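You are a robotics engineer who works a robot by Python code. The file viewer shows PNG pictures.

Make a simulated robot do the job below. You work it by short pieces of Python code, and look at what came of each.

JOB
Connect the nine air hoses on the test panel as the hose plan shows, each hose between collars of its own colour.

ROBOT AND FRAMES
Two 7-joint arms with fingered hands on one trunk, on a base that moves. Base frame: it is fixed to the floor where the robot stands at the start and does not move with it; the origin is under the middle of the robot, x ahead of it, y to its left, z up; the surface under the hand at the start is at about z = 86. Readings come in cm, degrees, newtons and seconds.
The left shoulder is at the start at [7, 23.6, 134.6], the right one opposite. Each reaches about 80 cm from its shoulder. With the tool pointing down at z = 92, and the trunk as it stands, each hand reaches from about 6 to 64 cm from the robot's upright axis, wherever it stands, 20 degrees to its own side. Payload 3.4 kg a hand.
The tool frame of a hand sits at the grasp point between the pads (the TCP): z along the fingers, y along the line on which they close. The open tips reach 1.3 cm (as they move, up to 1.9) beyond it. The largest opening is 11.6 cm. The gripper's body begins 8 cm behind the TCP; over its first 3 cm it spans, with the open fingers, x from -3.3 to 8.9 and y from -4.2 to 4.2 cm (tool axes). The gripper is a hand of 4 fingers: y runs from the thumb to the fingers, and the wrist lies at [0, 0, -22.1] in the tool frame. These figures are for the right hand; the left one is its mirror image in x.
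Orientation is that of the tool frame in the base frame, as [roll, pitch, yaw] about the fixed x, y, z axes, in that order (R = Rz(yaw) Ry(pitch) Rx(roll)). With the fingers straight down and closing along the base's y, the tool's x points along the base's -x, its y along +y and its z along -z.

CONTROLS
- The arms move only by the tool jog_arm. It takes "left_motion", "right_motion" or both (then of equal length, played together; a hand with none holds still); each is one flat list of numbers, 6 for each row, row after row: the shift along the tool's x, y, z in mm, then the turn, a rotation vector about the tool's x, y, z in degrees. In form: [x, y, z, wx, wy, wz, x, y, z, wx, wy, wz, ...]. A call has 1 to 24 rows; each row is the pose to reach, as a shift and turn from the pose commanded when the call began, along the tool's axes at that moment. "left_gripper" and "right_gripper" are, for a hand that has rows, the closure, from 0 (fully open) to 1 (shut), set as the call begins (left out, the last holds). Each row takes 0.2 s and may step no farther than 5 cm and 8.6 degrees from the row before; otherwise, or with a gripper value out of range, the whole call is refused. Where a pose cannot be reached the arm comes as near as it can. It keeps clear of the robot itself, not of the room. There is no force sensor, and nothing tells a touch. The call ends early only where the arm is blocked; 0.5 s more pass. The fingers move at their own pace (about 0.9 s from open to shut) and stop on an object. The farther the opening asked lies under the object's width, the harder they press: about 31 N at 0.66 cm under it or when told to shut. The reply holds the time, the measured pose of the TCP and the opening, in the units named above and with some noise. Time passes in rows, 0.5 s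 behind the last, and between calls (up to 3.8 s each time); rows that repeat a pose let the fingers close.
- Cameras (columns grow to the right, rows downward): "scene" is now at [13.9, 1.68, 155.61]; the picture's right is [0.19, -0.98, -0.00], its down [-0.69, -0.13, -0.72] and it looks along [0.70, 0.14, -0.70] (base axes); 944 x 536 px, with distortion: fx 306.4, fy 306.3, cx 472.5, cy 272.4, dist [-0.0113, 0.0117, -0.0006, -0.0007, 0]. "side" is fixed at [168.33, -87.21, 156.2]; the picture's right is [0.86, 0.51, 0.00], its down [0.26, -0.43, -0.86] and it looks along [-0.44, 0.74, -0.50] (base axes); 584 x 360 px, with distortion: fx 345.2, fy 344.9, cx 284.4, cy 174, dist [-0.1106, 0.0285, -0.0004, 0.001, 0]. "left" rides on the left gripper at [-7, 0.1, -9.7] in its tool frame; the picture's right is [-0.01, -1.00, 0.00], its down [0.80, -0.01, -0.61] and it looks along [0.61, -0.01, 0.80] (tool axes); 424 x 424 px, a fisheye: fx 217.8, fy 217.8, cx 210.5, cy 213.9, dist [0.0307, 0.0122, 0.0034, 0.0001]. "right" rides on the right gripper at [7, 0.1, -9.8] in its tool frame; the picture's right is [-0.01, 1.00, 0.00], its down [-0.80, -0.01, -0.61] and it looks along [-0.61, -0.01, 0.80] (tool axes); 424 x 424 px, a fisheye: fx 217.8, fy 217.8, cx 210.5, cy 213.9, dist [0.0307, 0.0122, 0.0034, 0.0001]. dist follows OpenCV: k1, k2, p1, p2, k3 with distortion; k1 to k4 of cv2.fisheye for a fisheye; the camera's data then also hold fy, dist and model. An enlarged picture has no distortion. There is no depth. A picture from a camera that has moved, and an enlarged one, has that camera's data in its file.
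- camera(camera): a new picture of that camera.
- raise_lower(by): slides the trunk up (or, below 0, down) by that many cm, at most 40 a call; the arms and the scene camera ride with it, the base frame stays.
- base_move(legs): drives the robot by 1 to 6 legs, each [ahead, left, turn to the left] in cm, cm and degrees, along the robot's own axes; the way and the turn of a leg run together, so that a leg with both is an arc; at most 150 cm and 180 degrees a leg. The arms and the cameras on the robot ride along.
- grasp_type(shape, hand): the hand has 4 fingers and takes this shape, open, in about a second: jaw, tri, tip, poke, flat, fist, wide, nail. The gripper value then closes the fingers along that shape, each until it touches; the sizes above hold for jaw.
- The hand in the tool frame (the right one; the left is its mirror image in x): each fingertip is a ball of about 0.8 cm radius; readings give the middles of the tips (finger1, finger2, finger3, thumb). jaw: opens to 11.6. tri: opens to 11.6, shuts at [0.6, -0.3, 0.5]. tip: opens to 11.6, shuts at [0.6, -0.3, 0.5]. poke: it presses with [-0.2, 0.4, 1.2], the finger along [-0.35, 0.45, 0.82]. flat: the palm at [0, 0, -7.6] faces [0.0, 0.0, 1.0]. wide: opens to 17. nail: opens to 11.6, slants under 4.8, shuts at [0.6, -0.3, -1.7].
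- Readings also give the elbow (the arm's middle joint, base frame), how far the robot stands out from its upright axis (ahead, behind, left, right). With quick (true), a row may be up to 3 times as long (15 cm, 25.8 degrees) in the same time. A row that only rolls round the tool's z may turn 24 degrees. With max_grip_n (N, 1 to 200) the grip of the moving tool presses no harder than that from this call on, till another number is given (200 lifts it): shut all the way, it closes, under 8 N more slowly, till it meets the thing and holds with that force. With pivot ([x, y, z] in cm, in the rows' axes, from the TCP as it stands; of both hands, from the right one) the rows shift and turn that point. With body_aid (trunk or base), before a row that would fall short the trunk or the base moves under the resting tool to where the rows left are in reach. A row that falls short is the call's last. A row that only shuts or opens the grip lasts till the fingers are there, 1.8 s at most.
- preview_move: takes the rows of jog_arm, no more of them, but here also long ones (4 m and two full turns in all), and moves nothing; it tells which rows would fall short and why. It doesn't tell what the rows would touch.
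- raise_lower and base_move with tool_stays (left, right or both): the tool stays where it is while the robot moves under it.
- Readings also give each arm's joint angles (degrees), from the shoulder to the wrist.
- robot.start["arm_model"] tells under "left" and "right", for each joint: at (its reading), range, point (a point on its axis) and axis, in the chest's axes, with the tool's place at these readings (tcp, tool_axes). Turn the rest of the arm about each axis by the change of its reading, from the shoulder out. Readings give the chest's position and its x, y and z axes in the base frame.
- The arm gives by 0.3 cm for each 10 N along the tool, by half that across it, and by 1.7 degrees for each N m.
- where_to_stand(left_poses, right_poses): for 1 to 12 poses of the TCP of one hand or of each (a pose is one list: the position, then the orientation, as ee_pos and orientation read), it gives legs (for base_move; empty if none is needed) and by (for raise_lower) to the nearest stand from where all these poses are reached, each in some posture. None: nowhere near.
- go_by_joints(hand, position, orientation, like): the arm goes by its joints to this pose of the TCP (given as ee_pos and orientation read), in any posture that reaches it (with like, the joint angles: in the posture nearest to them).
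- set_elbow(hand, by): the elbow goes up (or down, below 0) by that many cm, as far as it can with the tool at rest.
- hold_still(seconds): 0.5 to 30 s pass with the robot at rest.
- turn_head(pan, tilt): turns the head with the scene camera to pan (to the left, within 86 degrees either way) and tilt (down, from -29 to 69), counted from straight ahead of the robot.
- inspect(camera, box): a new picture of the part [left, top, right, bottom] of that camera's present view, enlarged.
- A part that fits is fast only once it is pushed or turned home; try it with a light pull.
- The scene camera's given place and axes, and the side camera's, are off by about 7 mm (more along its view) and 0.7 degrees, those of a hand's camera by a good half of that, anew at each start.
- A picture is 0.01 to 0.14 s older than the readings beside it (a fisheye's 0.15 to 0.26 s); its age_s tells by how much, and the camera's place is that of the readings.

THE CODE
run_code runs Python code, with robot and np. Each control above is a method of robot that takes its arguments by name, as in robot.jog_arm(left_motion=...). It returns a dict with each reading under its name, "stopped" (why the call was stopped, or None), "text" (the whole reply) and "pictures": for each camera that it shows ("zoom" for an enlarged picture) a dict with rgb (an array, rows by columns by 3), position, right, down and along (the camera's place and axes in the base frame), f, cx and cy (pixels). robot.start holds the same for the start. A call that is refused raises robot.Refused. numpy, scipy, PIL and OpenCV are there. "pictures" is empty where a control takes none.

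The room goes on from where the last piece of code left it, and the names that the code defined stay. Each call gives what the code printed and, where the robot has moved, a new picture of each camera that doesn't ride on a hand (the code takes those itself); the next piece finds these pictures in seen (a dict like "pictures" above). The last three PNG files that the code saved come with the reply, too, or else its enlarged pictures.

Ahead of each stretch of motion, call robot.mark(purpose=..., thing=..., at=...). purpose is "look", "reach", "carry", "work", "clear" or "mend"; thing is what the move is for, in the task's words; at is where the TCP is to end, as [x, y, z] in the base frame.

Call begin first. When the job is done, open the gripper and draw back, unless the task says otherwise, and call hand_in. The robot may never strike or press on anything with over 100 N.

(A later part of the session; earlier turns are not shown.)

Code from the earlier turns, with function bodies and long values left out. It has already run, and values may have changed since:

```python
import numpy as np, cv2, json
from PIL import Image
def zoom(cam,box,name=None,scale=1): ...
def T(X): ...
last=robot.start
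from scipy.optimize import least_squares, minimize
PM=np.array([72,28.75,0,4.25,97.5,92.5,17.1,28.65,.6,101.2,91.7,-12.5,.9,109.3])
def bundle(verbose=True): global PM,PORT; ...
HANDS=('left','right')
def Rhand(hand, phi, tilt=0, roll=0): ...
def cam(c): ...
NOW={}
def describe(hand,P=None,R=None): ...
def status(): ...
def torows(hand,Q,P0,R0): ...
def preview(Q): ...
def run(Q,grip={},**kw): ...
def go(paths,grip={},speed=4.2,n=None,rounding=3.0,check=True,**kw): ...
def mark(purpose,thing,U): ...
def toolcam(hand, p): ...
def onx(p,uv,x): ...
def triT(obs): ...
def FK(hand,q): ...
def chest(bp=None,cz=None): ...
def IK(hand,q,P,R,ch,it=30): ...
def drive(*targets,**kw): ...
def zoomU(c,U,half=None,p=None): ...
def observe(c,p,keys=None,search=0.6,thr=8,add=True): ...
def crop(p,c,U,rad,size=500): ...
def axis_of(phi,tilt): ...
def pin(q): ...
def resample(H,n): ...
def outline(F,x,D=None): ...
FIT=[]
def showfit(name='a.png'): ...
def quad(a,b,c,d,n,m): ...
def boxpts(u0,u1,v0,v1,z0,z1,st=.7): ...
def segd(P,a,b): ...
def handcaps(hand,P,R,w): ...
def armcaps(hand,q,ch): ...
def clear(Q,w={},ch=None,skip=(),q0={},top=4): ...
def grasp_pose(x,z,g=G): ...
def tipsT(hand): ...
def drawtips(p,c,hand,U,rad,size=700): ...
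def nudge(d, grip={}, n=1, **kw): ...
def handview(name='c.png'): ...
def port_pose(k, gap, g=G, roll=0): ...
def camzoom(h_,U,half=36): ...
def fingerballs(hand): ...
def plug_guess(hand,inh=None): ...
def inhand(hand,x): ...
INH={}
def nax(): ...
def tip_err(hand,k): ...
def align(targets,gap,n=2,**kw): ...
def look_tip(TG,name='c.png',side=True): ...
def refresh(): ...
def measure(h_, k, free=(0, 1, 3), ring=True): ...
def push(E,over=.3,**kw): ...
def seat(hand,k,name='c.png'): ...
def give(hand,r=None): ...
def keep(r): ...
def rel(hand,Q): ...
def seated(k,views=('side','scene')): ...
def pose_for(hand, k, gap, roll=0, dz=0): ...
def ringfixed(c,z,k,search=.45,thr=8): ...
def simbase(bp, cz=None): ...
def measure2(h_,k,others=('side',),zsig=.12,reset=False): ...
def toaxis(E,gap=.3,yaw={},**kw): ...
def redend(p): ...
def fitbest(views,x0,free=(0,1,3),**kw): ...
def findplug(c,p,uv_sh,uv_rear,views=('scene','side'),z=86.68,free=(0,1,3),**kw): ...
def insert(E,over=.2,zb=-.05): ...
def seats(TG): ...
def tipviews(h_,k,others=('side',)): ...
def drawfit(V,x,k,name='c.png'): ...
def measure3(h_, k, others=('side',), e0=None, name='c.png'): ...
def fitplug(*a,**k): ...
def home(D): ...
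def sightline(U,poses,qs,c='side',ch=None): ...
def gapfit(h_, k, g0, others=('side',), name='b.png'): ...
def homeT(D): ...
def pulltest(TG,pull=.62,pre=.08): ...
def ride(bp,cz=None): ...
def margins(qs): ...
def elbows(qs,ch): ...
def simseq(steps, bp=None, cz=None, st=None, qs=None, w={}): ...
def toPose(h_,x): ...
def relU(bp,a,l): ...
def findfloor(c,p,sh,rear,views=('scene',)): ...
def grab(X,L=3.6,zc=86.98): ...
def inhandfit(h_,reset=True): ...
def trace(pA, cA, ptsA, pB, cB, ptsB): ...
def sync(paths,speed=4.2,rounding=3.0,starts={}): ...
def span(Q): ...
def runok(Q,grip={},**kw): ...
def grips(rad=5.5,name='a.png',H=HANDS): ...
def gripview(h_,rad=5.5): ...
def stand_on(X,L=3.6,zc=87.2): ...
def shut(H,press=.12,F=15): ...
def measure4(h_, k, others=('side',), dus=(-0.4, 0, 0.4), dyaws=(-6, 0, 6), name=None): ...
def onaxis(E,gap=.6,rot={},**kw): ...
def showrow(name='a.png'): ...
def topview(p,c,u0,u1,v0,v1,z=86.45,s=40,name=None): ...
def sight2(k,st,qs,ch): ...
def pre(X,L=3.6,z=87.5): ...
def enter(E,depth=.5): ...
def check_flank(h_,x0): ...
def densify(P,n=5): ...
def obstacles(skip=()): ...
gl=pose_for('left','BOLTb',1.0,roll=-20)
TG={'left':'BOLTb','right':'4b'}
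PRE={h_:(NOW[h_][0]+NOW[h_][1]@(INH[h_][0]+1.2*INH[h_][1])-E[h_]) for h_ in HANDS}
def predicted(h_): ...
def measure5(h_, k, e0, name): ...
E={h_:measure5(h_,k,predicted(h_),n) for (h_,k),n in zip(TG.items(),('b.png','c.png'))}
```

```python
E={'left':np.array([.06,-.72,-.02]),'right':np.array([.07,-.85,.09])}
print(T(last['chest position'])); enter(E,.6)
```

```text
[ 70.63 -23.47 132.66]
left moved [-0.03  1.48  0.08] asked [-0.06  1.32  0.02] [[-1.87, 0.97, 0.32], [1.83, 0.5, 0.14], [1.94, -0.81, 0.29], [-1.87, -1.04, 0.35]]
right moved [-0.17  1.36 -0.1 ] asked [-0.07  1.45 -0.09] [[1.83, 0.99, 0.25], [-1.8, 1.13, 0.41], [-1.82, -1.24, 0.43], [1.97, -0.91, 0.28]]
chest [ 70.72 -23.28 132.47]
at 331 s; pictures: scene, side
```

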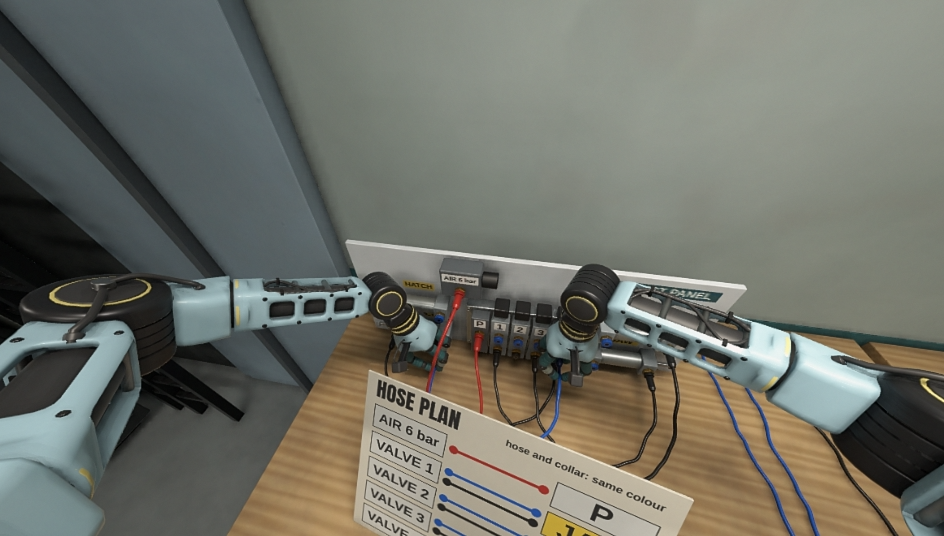

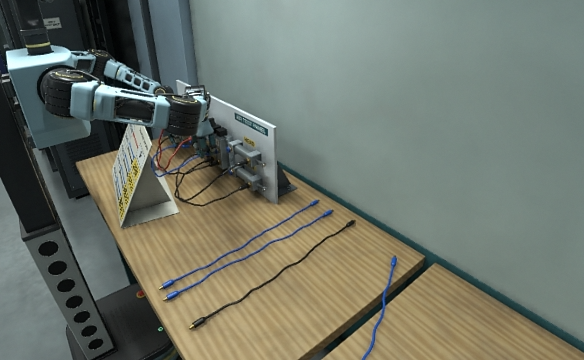

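```python
refresh(); seats(TG); status()
```

```text
left [ 55.14  24.06  92.84  91.13   2.13 -20.33] w 0.7 elb [ 28.26   2.73 127.18] q [76.2, 48.9, -105.4, 93.9, 93.1, -48.9, -48.1]
right [80.74 23.54 98.63 90.26  1.89 -0.02] w 0.96 elb [106.43   6.79 124.85] q [71.8, 31.3, -87.9, 94.5, 72.1, -83.0, -26.8]
base [ 70.95 -23.75  89.3 ] chest z 132.47 t 331.3
at 333 s; pictures: c.png
```

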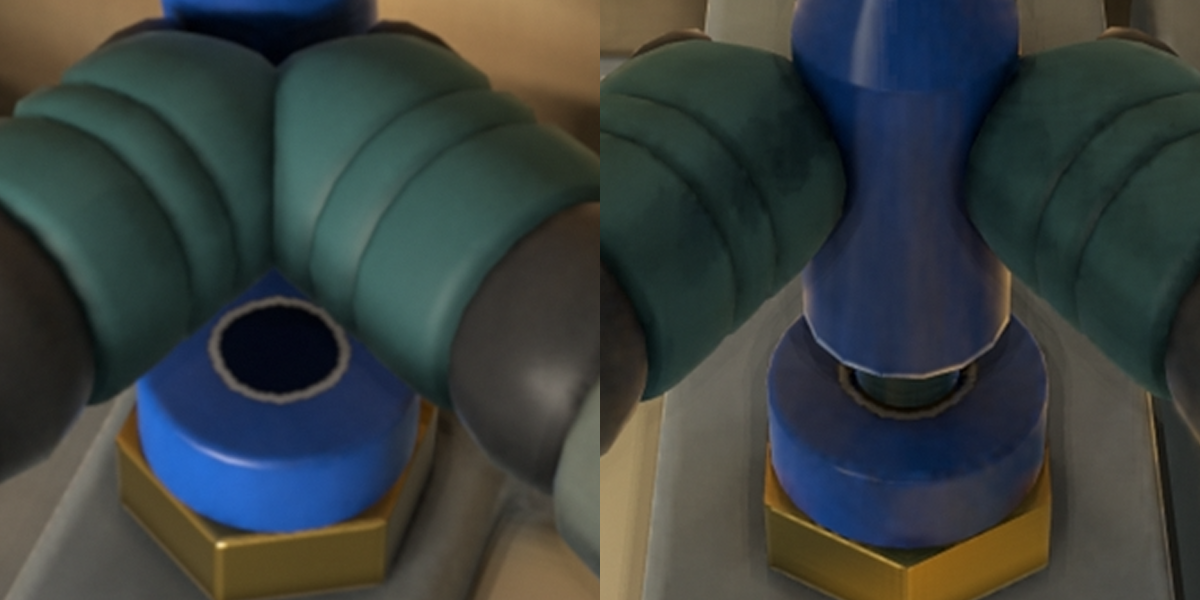

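```python
grips(5.5,'b.png')
U=PORT['BOLTb']-nax()*3
z=zoomU('side',U); v=crop(z,'side',U,6,700); z2=zoomU('scene',U); v2=crop(z2,'scene',U,8,700)
Image.fromarray(np.clip((np.hstack([v['rgb'],v2['rgb']])/255.)**.7*255,0,255).astype(np.uint8)).save('a.png')
Image.fromarray(np.hstack([cv2.resize(NOW[h_+'pic']['rgb'],None,fx=1.8,fy=1.8) for h_ in HANDS])).save('c.png')
```

```text
at 336 s; pictures: b.png, a.png, c.png
```

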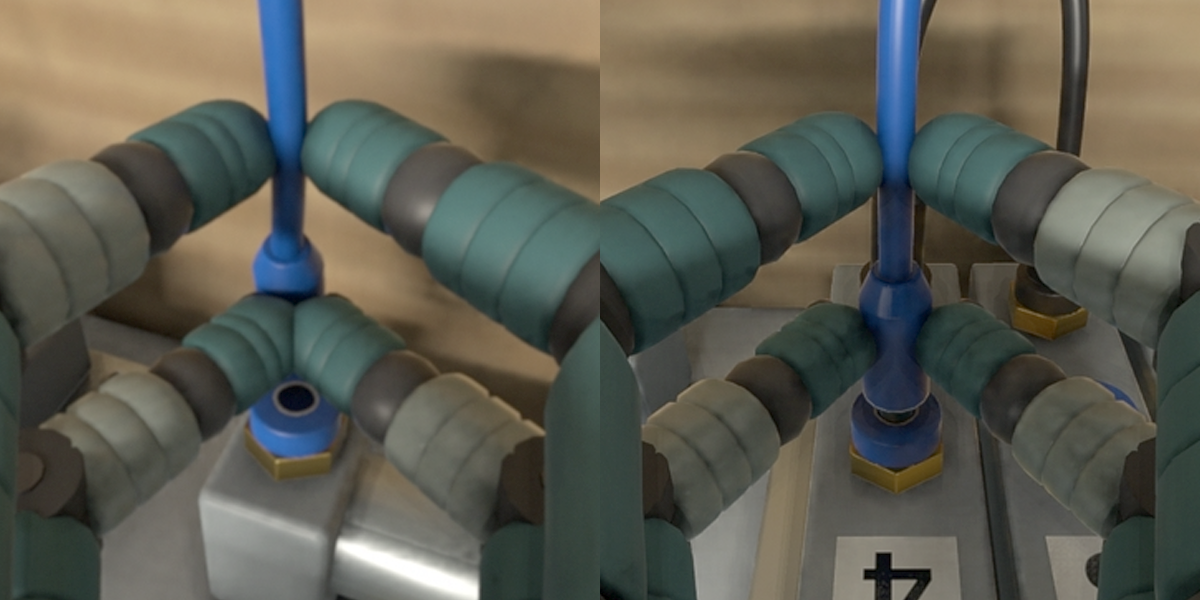

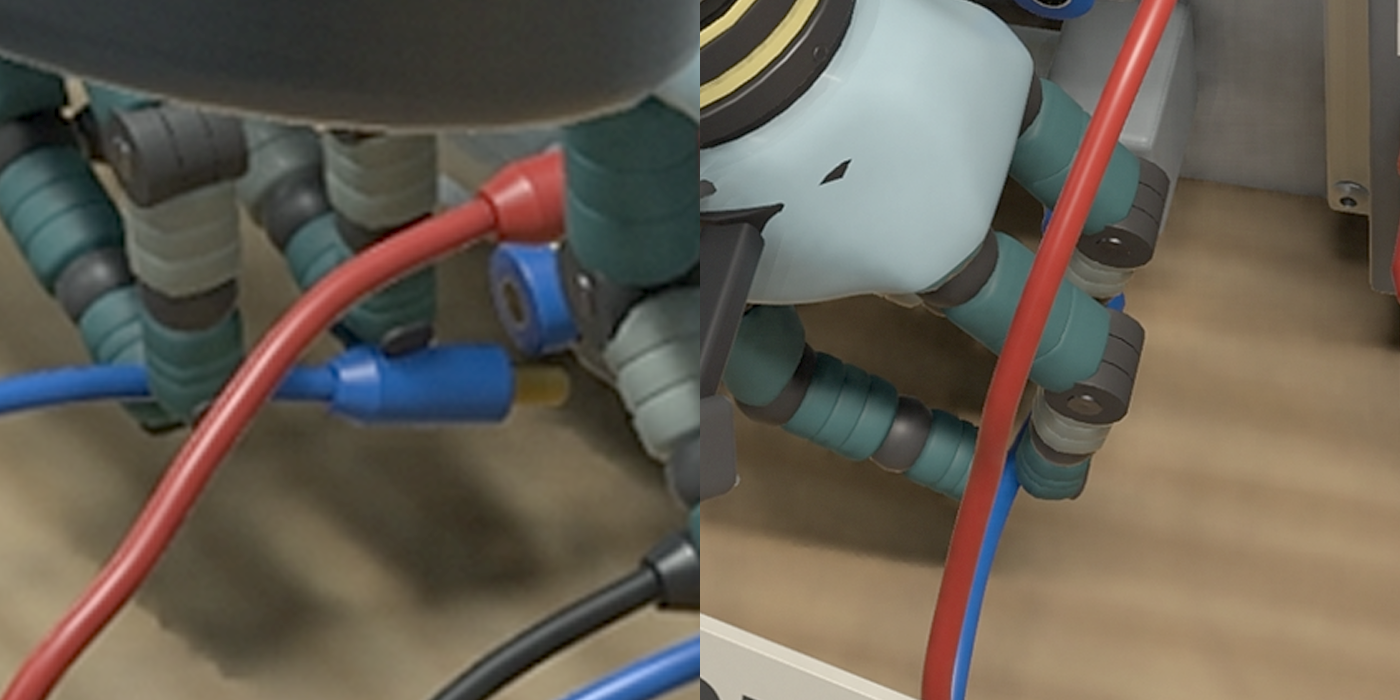

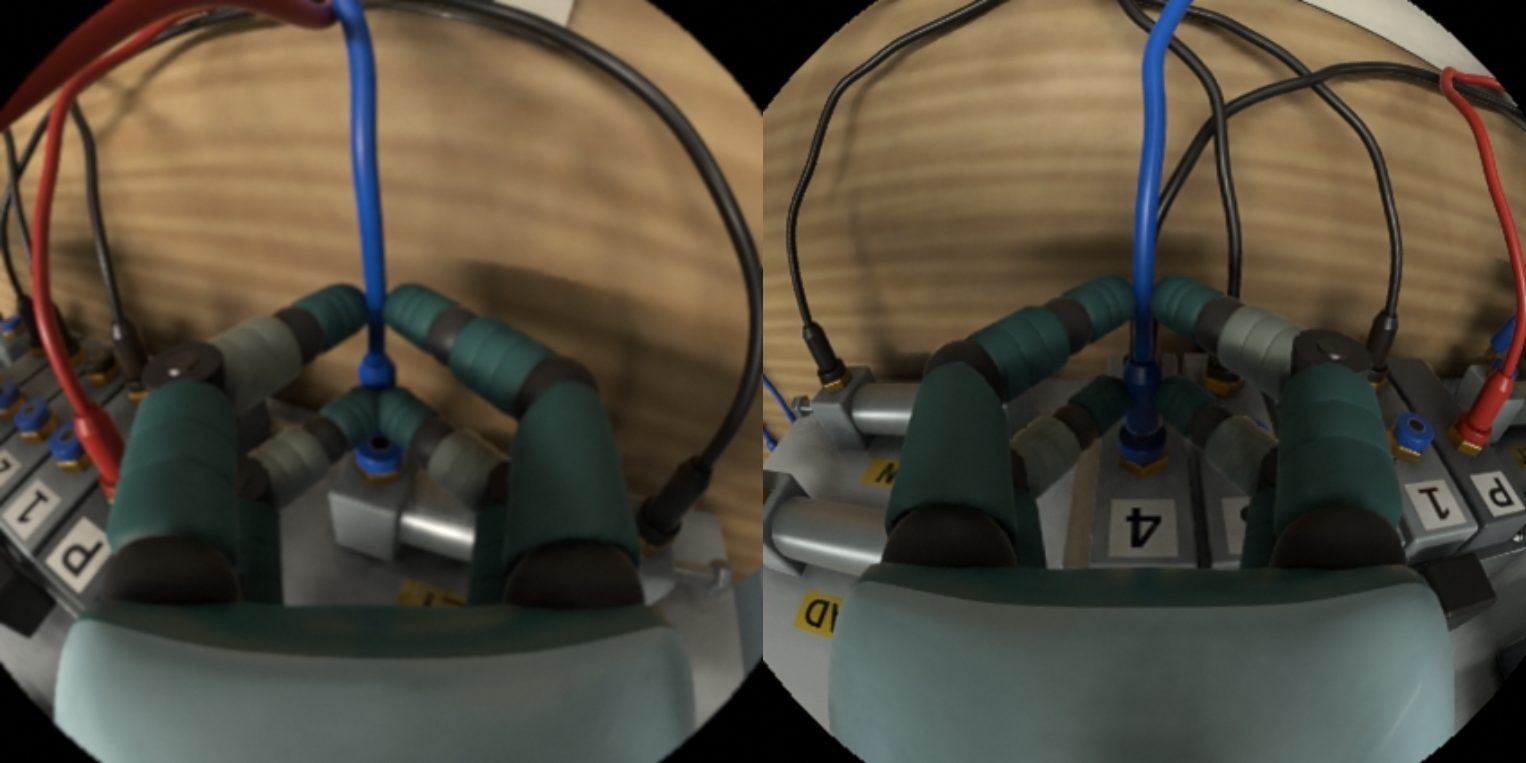

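```python
refresh(); status(); FIT.clear()
P_,R_=NOW['leftc']; a0=R_@np.array([np.cos(.3),0,np.sin(.3)]); x0=np.r_[P_+R_@[3.4,.1,2.2],np.degrees(np.arctan2(a0[1],a0[0])),np.degrees(np.arcsin(a0[2]))]
zl,off=ringfixed('left',zoomU('left',x0[:3]-a0*1.8,56),'BOLTb'); print(off)
V=[('left',zl),('side',zoomU('side',x0[:3]))]; best=None
for d in ([0,0,0],[0,.3,0],[0,-.3,0],[0,0,.3],[0,0,-.3]):
    x,s=fitplug(V,x0+np.r_[d,0,0],free=(0,1,2,3,4),occl=fingerballs('left'),sigmas=(.1,.05,.025),rad=3.6); im=FIT.pop()
    if best is None or s>best[1]: best=(x,s,im)
x,s,im=best; FIT.append(im); print(x0,x,s,R_.T@(x[:3]-P_),R_.T@axis_of(*x[3:])); showrow()
seats({'right':'4b'})
```

```text
left [ 55.14  24.06  92.85  91.13   2.13 -20.33] w 0.7 elb [ 28.26   2.73 127.18] q [76.2, 48.9, -105.4, 93.9, 93.1, -48.9, -48.1]
right [80.74 23.54 98.63 90.26  1.89 -0.02] w 0.96 elb [106.43   6.79 124.85] q [71.8, 31.3, -87.9, 94.5, 72.1, -83.0, -26.8]
base [ 70.95 -23.75  89.3 ] chest z 132.47 t 331.3
[ 0.16 -0.05 -0.01]
[ 55.96  27.51  90.93  85.07 -14.04] [ 55.87  27.5   90.86  86.84 -14.85] 0.25 [ 3.39 -0.01  2.24] [ 0.95 -0.03  0.3 ]
at 336 s; pictures: a.png, c.png
```

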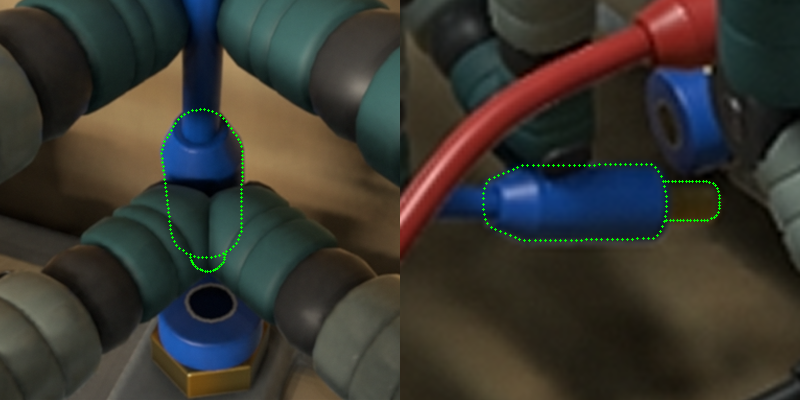

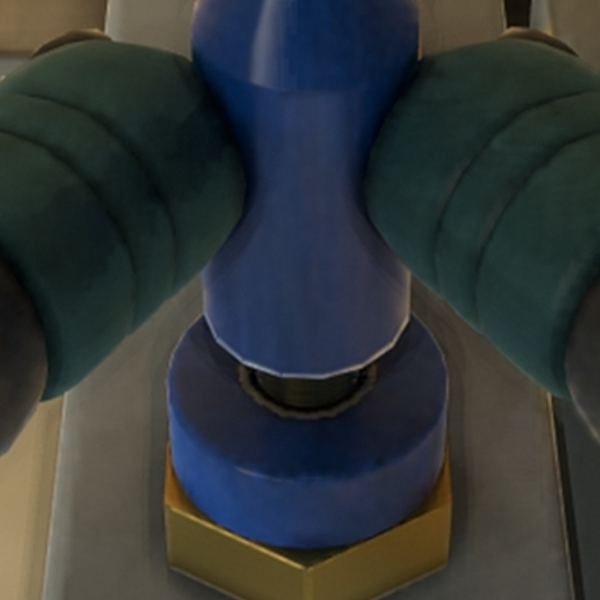

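```python
INH['left']=(R_.T@(x[:3]-(P_-off)),R_.T@axis_of(*x[3:])); print(INH['left'])
def pose_axis(h_,k,gap,roll,pitch=0):
    s,a=INH[h_]; want=axis_of(90+PM[2],pitch)
    sol=least_squares(lambda p:Rhand(h_,p[0],p[1],roll)@a-want,[90,0]).x; R=Rhand(h_,sol[0],sol[1],roll)
    return np.r_[PORT[k]-gap*nax()-R@(s+1.2*a),sol[0],sol[1],roll]
gl2=pose_axis('left','BOLTb',.8,-24,-3); print(gl2)
a=describe('left'); b=describe('right')
Q=sync({'left':[a+[0,-1.6,0,0,0,0],gl2],'right':[b+[0.03,.2,0,0,0,0],b+[.05,.38,-.03,0,0,0]]},2.5,1)
qs=clear(Q,w={'left':0,'right':.9},top=6,skip=('4b',))
```

```text
(array([3.34, 0.14, 2.29]), array([ 0.95, -0.03,  0.3 ]))
[ 54.67  22.42  93.24  95.43  13.65 -24.  ]
left/cam/red 1.0@5; right/tip/3b 1.4@5; right/link/3b 1.9@5; left/palm/HATCHb 2.0@0; left/tip/BOLTb 2.2@0; left/link/HATCHb 2.3@0; left/wrist/sign 3.2@5; left/fore/sign 3.9@5; both// 16.2@0 | n 6
at 336 s; pictures: none, as the robot has not moved
```

```python
mark('mend','blue hose: lead the slipped plug into BOLT',gl2)
r=runok(Q); print(T(last['chest position']))
```

```text
{"left joints allow a turn about the tool's z of": [150.0, -210.0], "right joints allow a turn about the tool's z of": [230.0, -140.0]}
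None
left [ 54.63  22.4   93.13  95.64  13.62 -23.94] w 0.49 elb [ 25.34  -0.59 127.11] q [74.3, 58.6, -107.6, 108.3, 70.9, -36.5, -31.4]
right [80.84 23.83 98.5  90.32  1.9  -0.01] w 0.95 elb [106.16   6.81 124.94] q [71.8, 31.1, -87.8, 93.7, 72.2, -82.9, -27.4]
base [ 70.96 -23.74  89.3 ] chest z 132.5 t 338.1
[[-1.88, 1.01, 0.43], [1.96, 0.49, 0.21], [1.88, -0.61, 0.3], [-1.9, -0.89, 0.37]] [[1.83, 0.99, 0.25], [-1.8, 1.13, 0.41], [-1.82, -1.24, 0.43], [1.85, -0.98, 0.23]]
[ 70.67 -23.53 132.5 ]
at 338 s; pictures: scene, side
```

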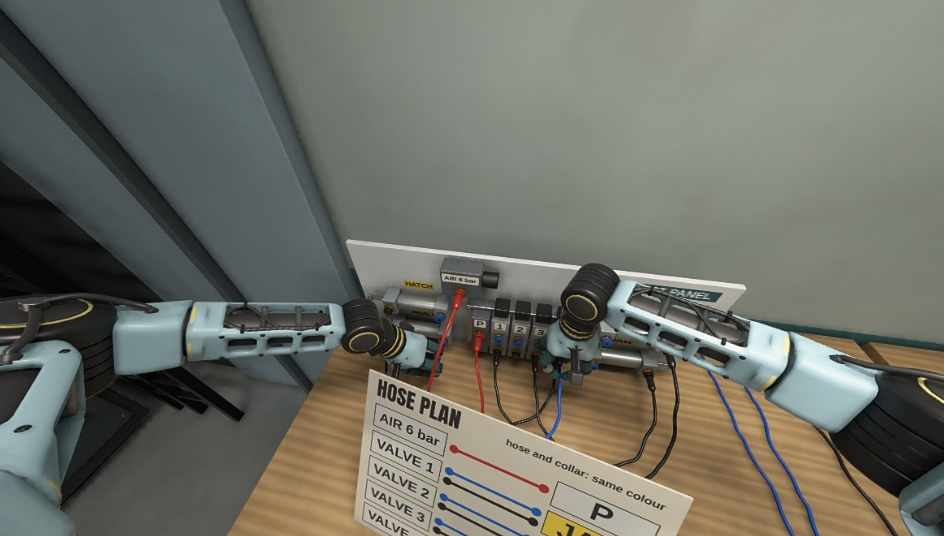

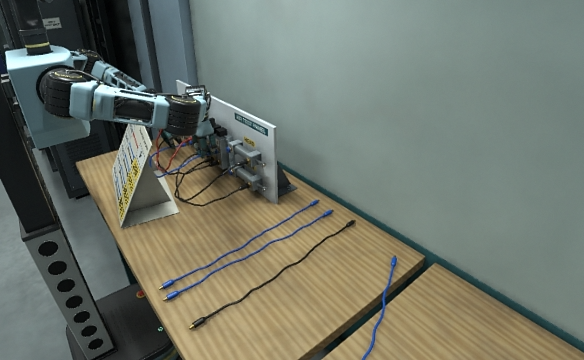

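```python
refresh(); seats({'right':'4b'})
def measure6(h_,k,name='b.png',rad=3.6,cams=('side',)):
    x0=plug_guess(h_,INH[h_]); zl,off=ringfixed(h_,zoomU(h_,x0[:3]-.5*axis_of(*x0[3:]),56),k,.3); print('ringoff',off)
    if off is not None: x0[:3]-=off
    V=[(h_,zl)]+[(c,zoomU(c,x0[:3],40 if c in HANDS else None)) for c in cams]; best=None
    for d in ([0,0,0],[0,.15,0],[0,-.15,0],[0,0,.15],[0,0,-.15]):
        x,s=fitplug(V,x0+np.r_[d,0,0],free=(0,1,2,3,4),occl=fingerballs(h_),sigmas=(.06,.025),rad=rad,prior=(x0,np.array([1,1,1,4,5]))); FIT.pop()
        if best is None or s>best[1]: best=(x,s)
    x,s=best; e=x[:3]+1.2*axis_of(*x[3:])-PORT[k]; print(h_,k,'err',e,x[3:],'predicted',x0[:3]+1.2*axis_of(*x0[3:])-PORT[k],s)
    U=PORT[k]-nax()*1.6; drawfit([(c,crop(v,c,U,3.0,700)) for c,v in V],x,k,name); return e
eL=measure6('left','BOLTb')
```

```text
ringoff [ 0.04 -0.03 -0.04]
left BOLTb err [-0.16 -0.85 -0.25] [91.22 -4.24] predicted [-0.1  -0.79 -0.08] 0.3
at 338 s; pictures: c.png, b.png
```

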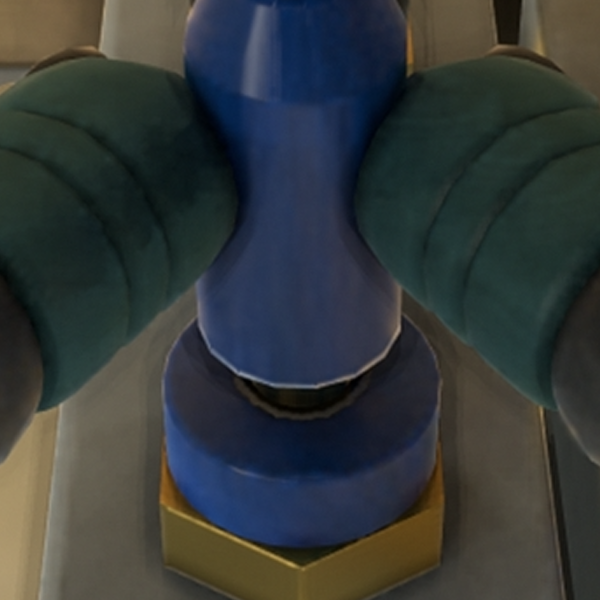

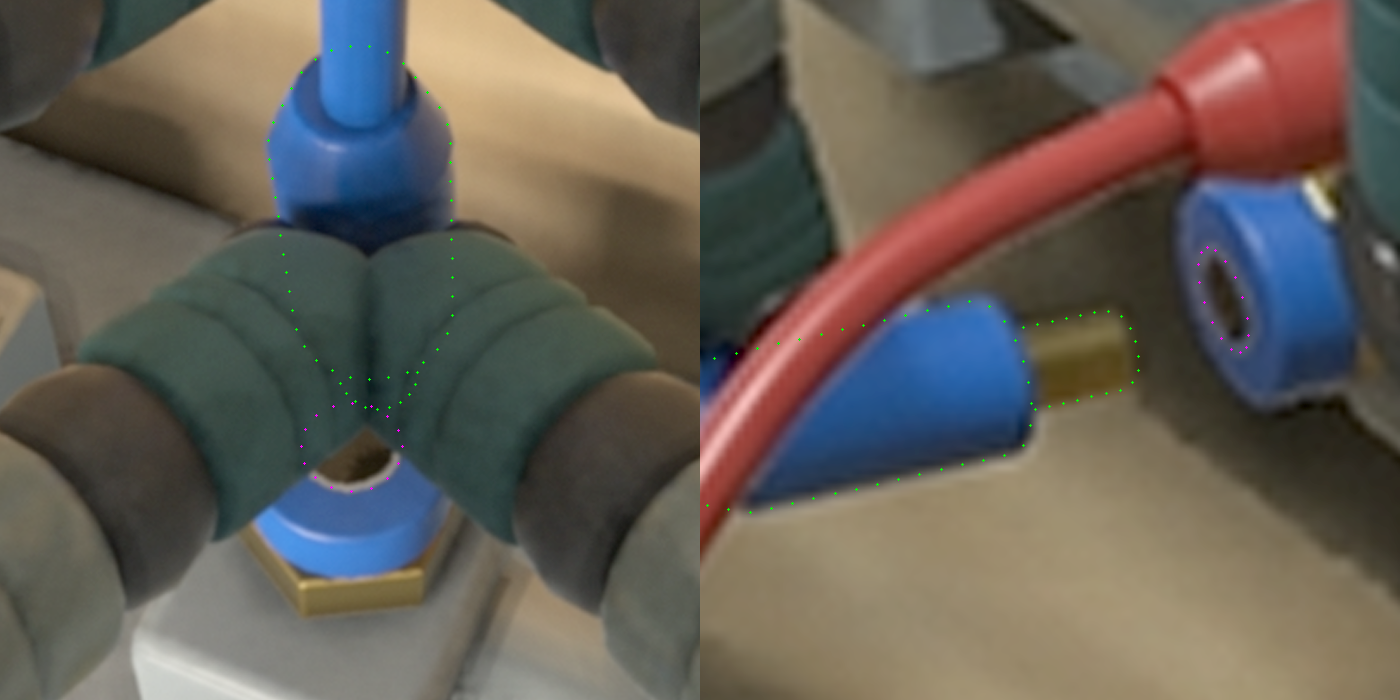

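```python
P_,R_=NOW['leftc']
nudge({'left':[[.09,.2,.14],[.17,.4,.26]],'right':[[0,.15,0],[0,.3,0]]}); status(); print(T(last['chest position']),last['right_fingertips'])
```

```text
left [ 54.93  22.84  93.42  95.52  13.69 -23.88] w 0.49 elb [ 25.91  -0.35 127.33] q [74.5, 57.9, -107.2, 107.6, 71.8, -36.9, -31.8]
right [80.9  23.86 98.61 90.4   1.74 -0.04] w 0.95 elb [106.23   6.56 124.67] q [71.8, 30.8, -87.7, 93.0, 72.4, -82.9, -27.9]
base [ 70.95 -23.75  89.3 ] chest z 132.44 t 339.0
[ 70.72 -23.75 132.44] [[1.83, 0.99, 0.25], [-1.8, 1.13, 0.41], [-1.82, -1.24, 0.43], [1.85, -0.98, 0.23]]
at 339 s; pictures: scene, side
```

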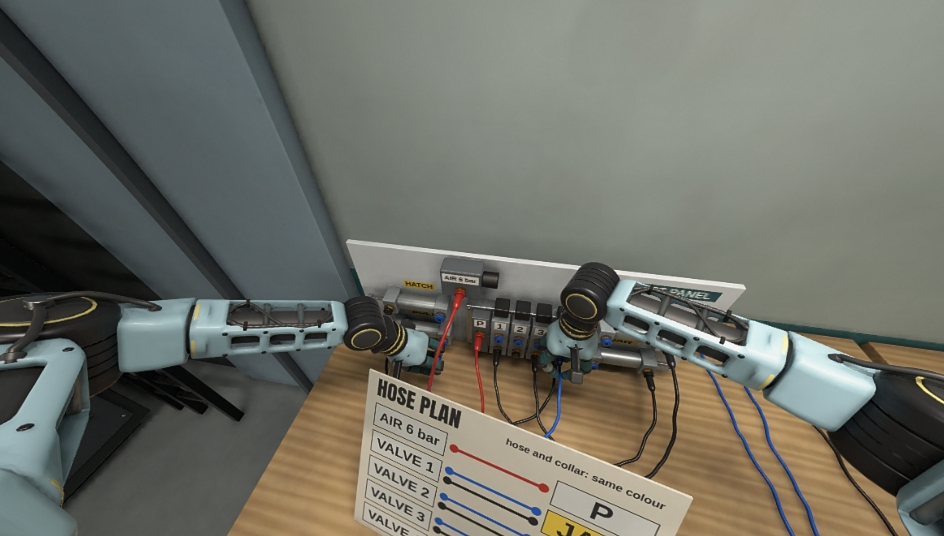

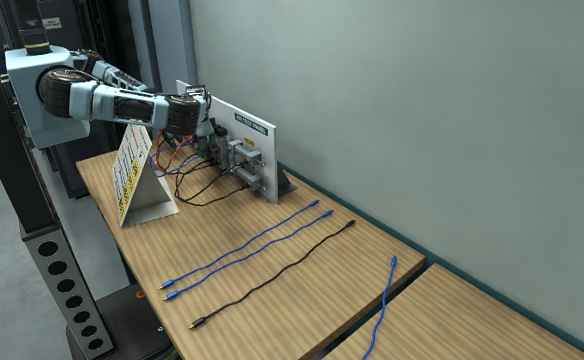

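```python
refresh(); seats({'right':'4b'}); eL=measure6('left','BOLTb')
```

```text
ringoff None
left BOLTb err [ 0.14 -0.49  0.03] [91.18 -4.46] predicted [ 0.25 -0.38  0.17] 0.3
at 339 s; pictures: c.png, b.png
```

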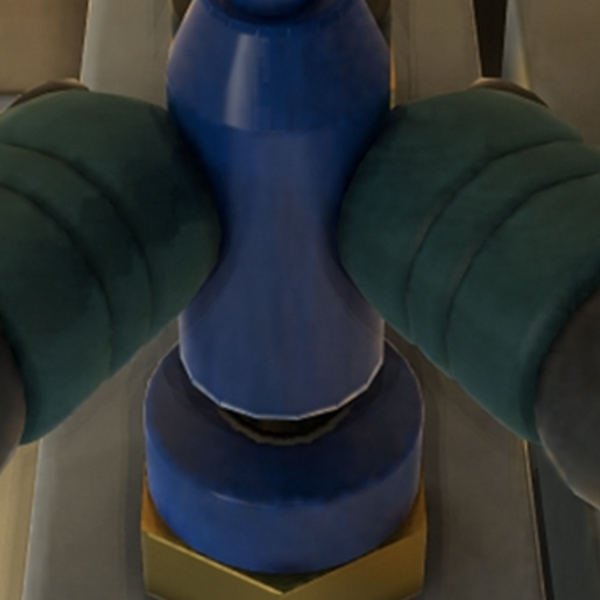

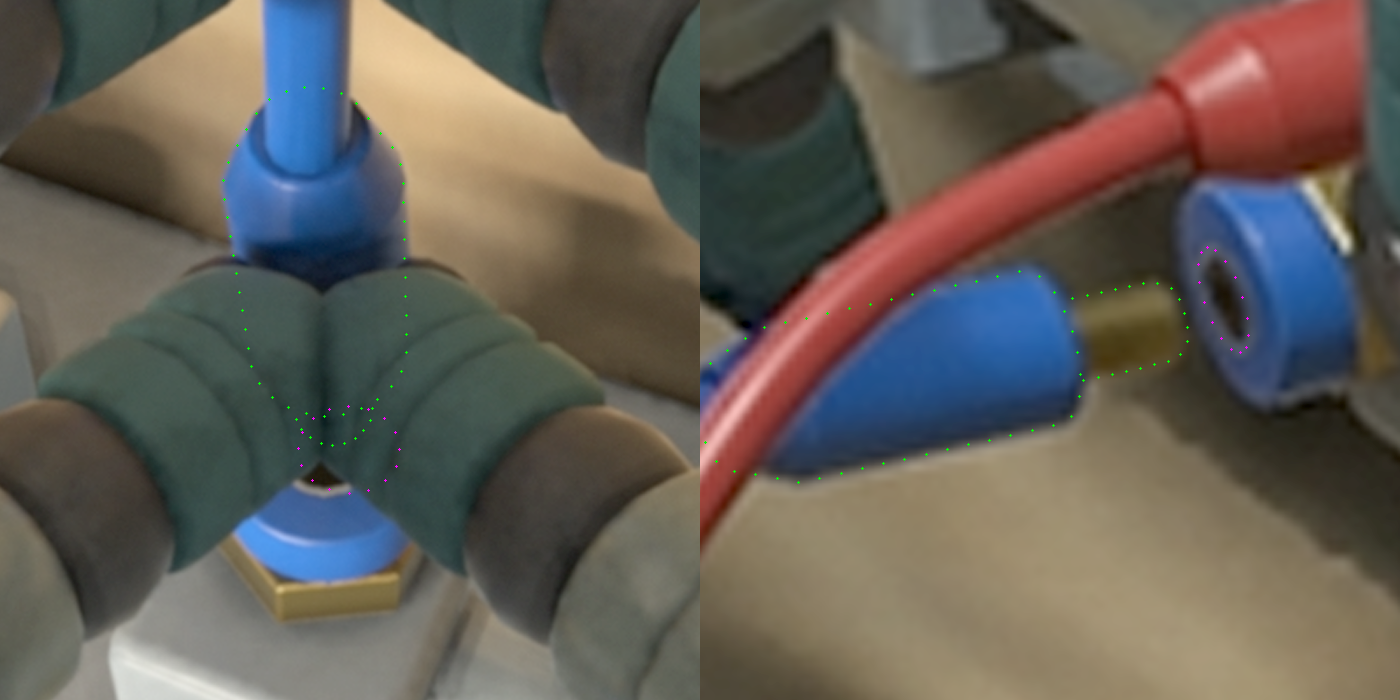

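```python
P0={h_:NOW[h_][0].copy() for h_ in HANDS}
nudge({'left':[[.05,0,0],[.05,.1,0],[.05,.4,0],[.05,.7,0]],'right':[[0,-.1,0],[0,-.2,-.2],[0,-.25,-.45],[0,-.25,-.52]]},grip={'right':.82})
print({h_:NOW[h_][0]-P0[h_] for h_ in HANDS}); status(); print(T(last['chest position']),last['left_fingertips'])
```

```text
{'left': array([-0.12,  0.51, -0.05]), 'right': array([-0.08,  0.02, -0.72])}
left [ 54.82  23.36  93.36  95.49  13.55 -23.91] w 0.49 elb [ 25.96   0.02 126.98] q [74.5, 57.3, -107.0, 106.4, 73.0, -36.9, -33.0]
right [80.82 23.89 97.89 90.32  1.9   0.01] w 2.09 elb [106.48   6.62 124.53] q [71.2, 30.8, -88.0, 93.0, 71.6, -82.3, -27.7]
base [ 70.96 -23.73  89.3 ] chest z 132.53 t 340.2
[ 70.72 -23.48 132.53] [[-1.88, 1.01, 0.43], [1.96, 0.49, 0.21], [1.88, -0.61, 0.3], [-1.9, -0.89, 0.37]]
at 340 s; pictures: scene, side
```

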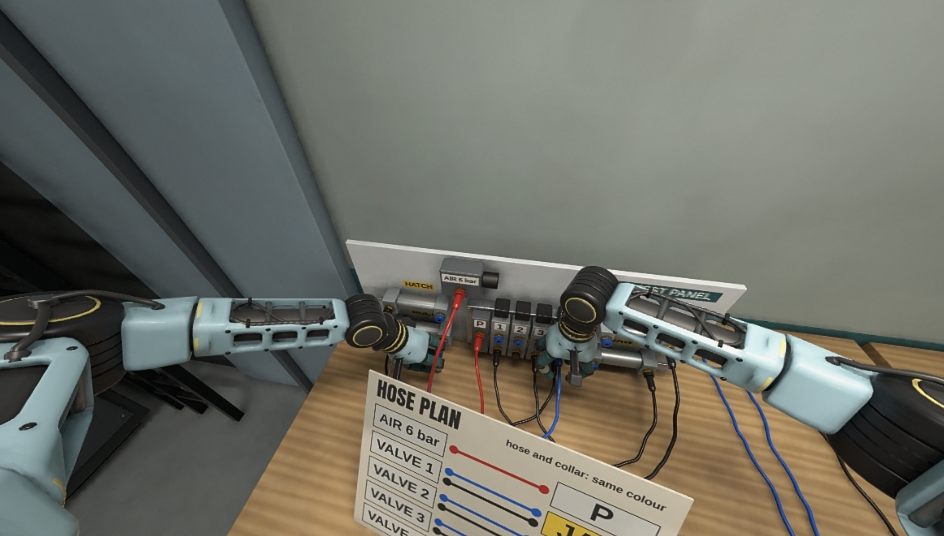

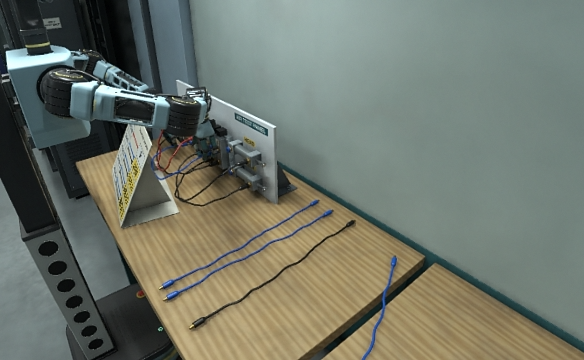

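```python
refresh(); eL=measure6('left','BOLTb'); grips(4.5,'c.png')
```

```text
ringoff None
left BOLTb err [ 0.04  0.06 -0.09] [91.39 -3.47] predicted [0.14 0.13 0.11] 0.28
at 340 s; pictures: b.png, c.png
```

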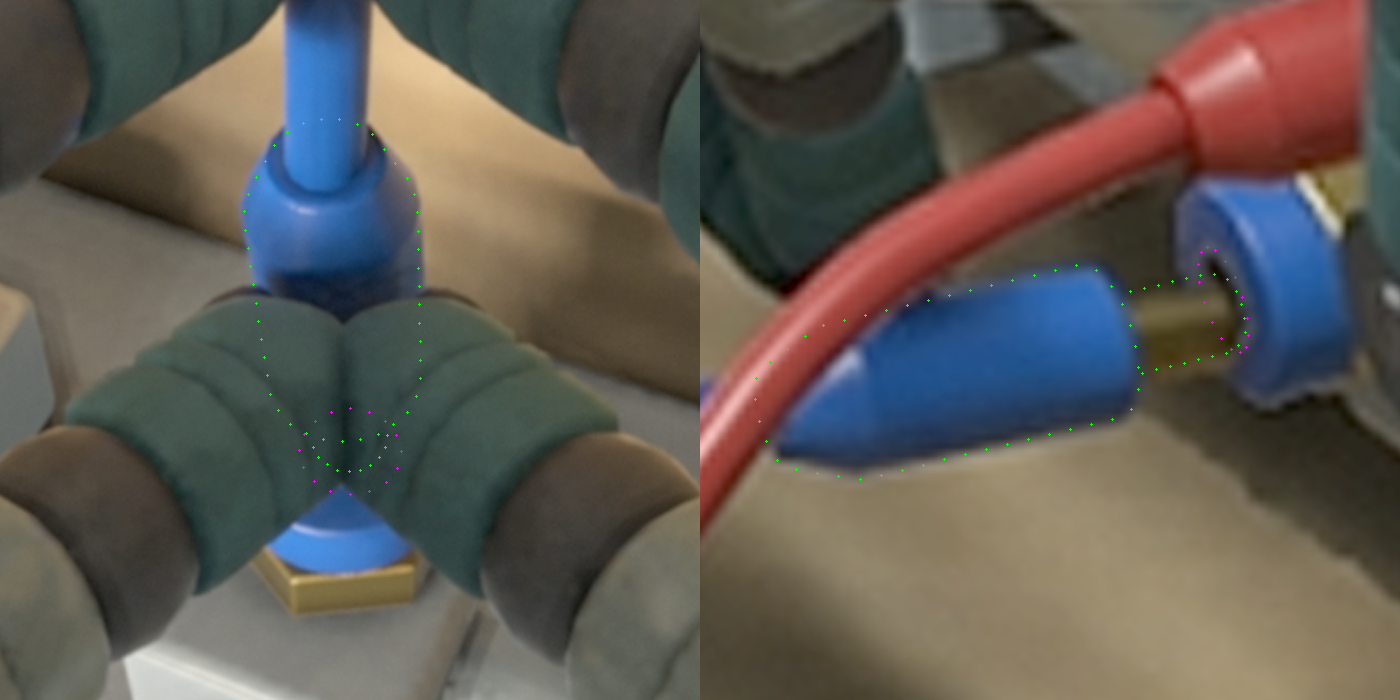

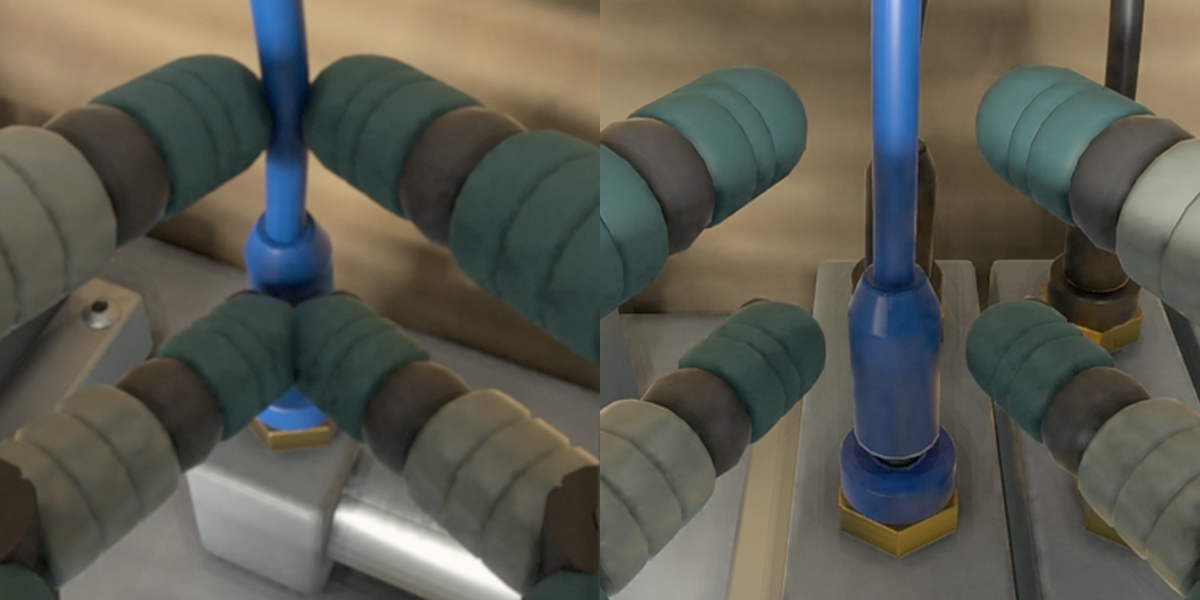

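```python
import inspect as _i
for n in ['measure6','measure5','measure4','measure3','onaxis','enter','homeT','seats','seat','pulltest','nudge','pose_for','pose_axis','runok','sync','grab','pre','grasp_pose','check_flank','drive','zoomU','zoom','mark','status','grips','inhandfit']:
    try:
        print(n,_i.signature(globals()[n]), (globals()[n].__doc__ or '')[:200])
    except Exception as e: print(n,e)
status()
```

```text
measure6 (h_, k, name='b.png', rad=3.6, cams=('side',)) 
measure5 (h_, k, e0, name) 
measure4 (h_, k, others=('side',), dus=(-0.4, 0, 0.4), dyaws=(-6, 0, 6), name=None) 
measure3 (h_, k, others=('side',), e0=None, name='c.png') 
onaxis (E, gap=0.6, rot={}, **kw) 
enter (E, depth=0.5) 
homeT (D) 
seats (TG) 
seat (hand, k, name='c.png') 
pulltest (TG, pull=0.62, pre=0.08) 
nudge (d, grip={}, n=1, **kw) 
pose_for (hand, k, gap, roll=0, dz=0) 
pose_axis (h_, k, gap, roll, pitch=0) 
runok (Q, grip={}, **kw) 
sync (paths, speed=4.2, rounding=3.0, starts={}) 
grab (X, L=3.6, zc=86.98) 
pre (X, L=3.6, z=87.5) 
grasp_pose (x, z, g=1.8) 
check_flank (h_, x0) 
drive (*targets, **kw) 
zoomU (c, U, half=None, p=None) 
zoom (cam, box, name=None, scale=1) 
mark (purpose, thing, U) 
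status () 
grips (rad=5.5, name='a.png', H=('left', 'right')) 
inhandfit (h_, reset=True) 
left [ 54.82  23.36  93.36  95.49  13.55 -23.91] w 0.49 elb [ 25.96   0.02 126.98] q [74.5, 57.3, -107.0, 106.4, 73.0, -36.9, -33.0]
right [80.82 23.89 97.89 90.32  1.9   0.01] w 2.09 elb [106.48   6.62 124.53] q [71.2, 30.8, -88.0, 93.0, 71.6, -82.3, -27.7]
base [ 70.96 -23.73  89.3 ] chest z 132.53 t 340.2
at 340 s; pictures: none, as the robot has not moved
```

```python
r=measure6('left','BOLTb'); print(r)
print(seats(TG))
```

```text
ringoff None
left BOLTb err [ 0.09  0.04 -0.09] [90.33 -3.84] predicted [0.14 0.13 0.11] 0.28
[ 0.09  0.04 -0.09]
None
at 340 s; pictures: b.png, c.png
```

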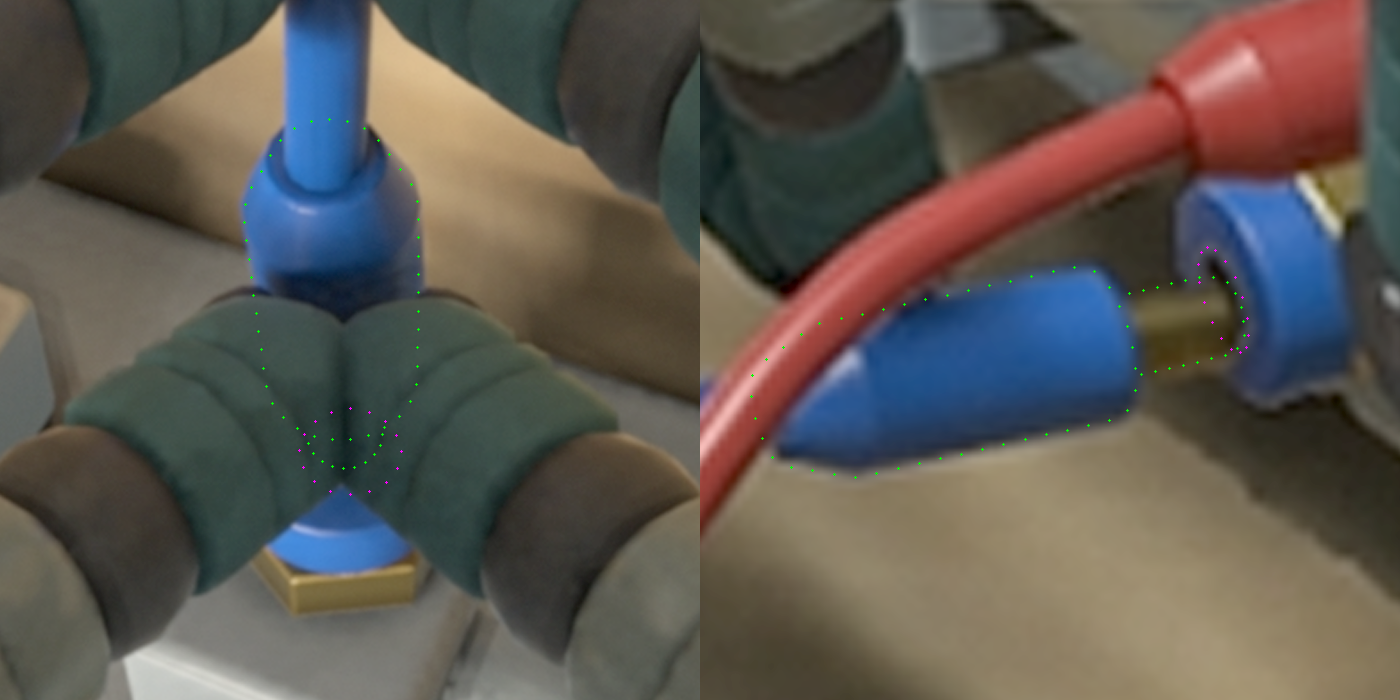

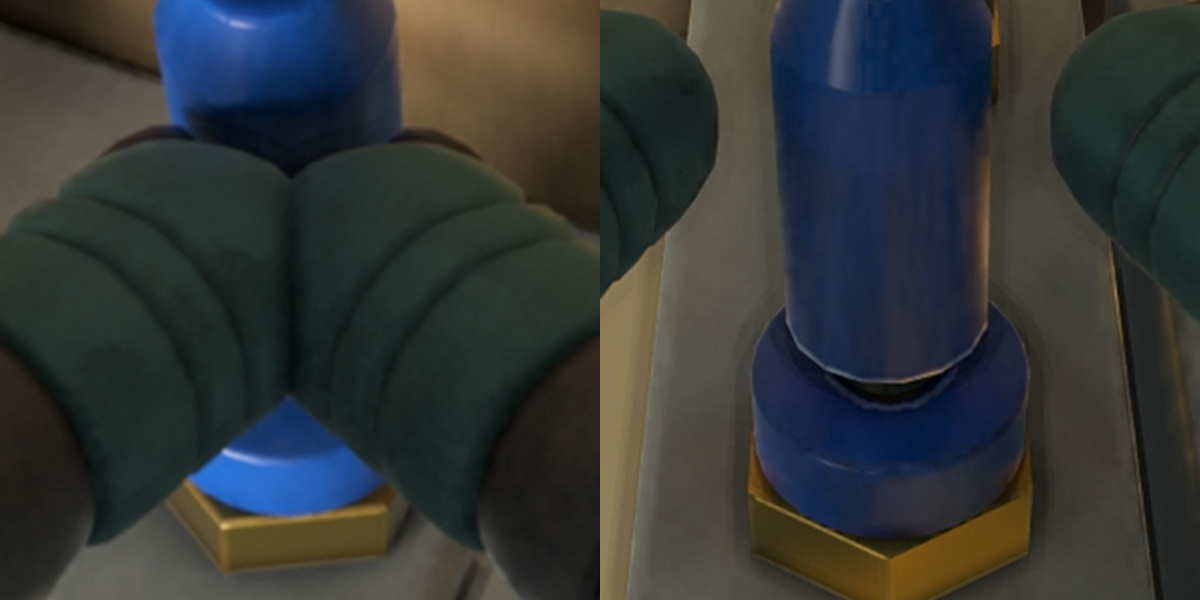

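```python
print(PORT['BOLTb'], INH['left'])
p=zoomU('side',PORT['BOLTb']+np.array([0,-1,0]),half=14)
print(p['rgb'].shape)
Image.fromarray(p['rgb']).resize((900,900),Image.LANCZOS).save('a.png')
```

```text
[55.36 28.23 91.98] (array([3.34, 0.14, 2.29]), array([ 0.95, -0.03,  0.3 ]))
(359, 584, 3)
at 340 s; pictures: a.png
```

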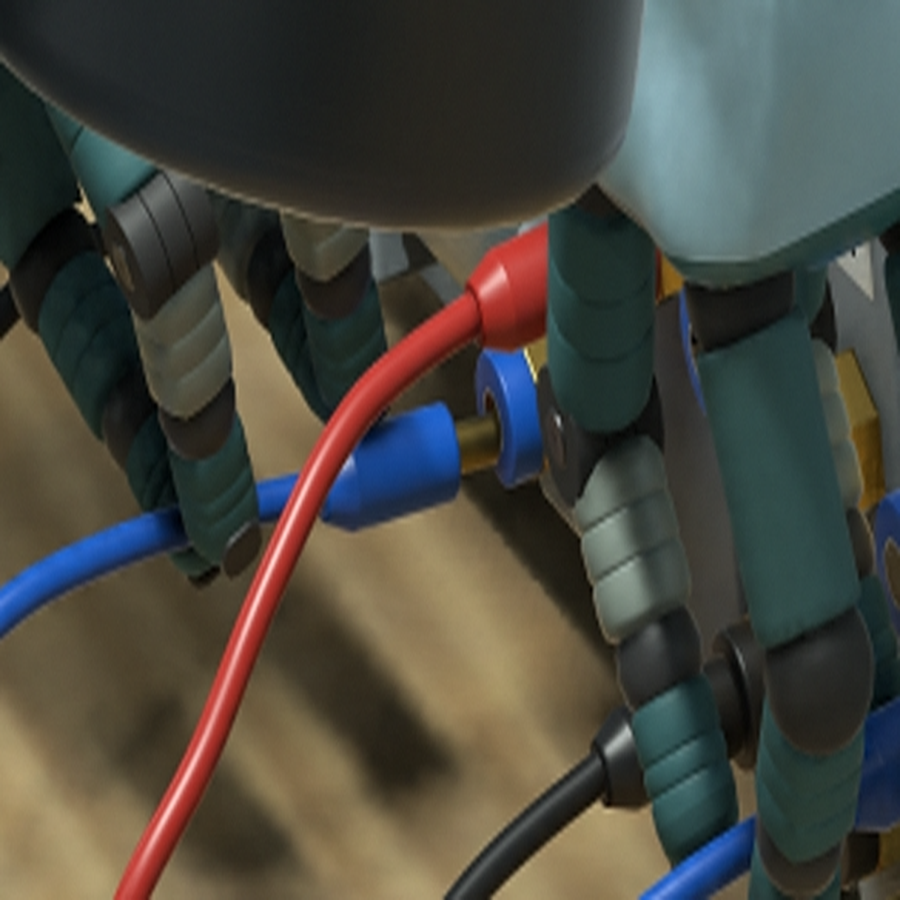

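```python
mark('work','blue hose plug into BOLT blue port',NOW['left'][0]+np.array([0,.7,.12]))
P0=NOW['left'][0].copy(); print('chest',T(last['chest position']))
nudge({'left':[[0,0,.12],[0,.2,.16],[0,.45,.15],[0,.6,.13]]})
print(NOW['left'][0]-P0,last['left_fingertips'],T(last['chest position']))
```

```text
chest [ 70.72 -23.48 132.53]
[-0.02  0.31  0.13] [[-1.88, 1.01, 0.43], [1.96, 0.49, 0.21], [1.88, -0.61, 0.3], [-1.9, -0.89, 0.37]] [ 70.72 -23.68 132.54]
at 342 s; pictures: scene, side
```

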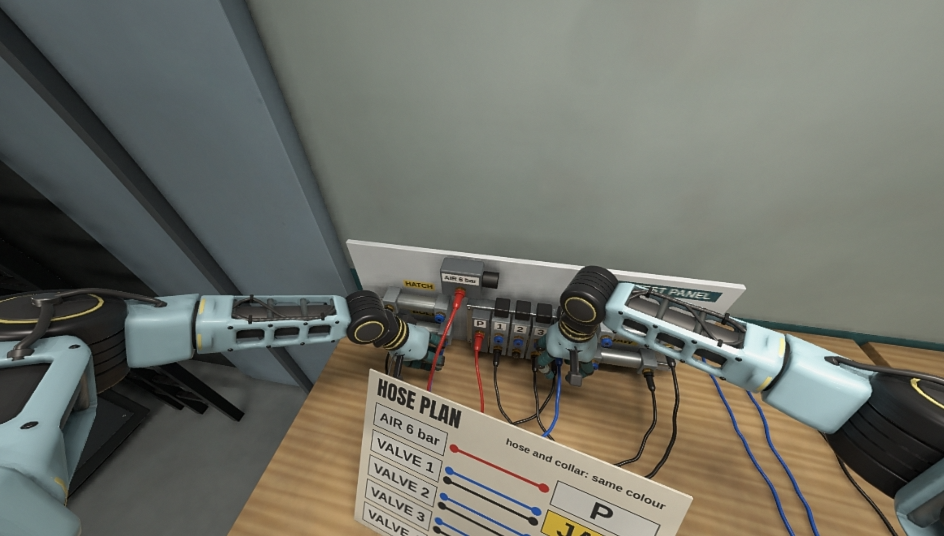

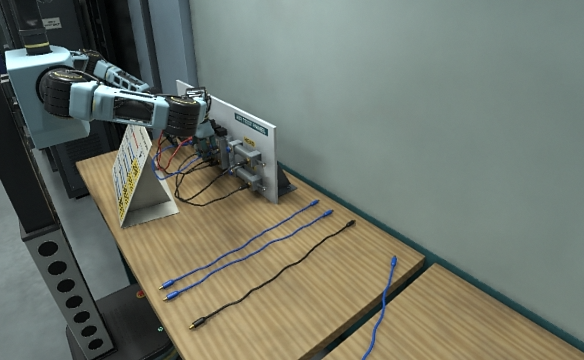

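```python
r=measure6('left','BOLTb')
```

```text
ringoff None
left BOLTb err [-0.08  0.12 -0.22] [93.05 -8.53] predicted [0.13 0.44 0.22] 0.28
at 342 s; pictures: b.png
```

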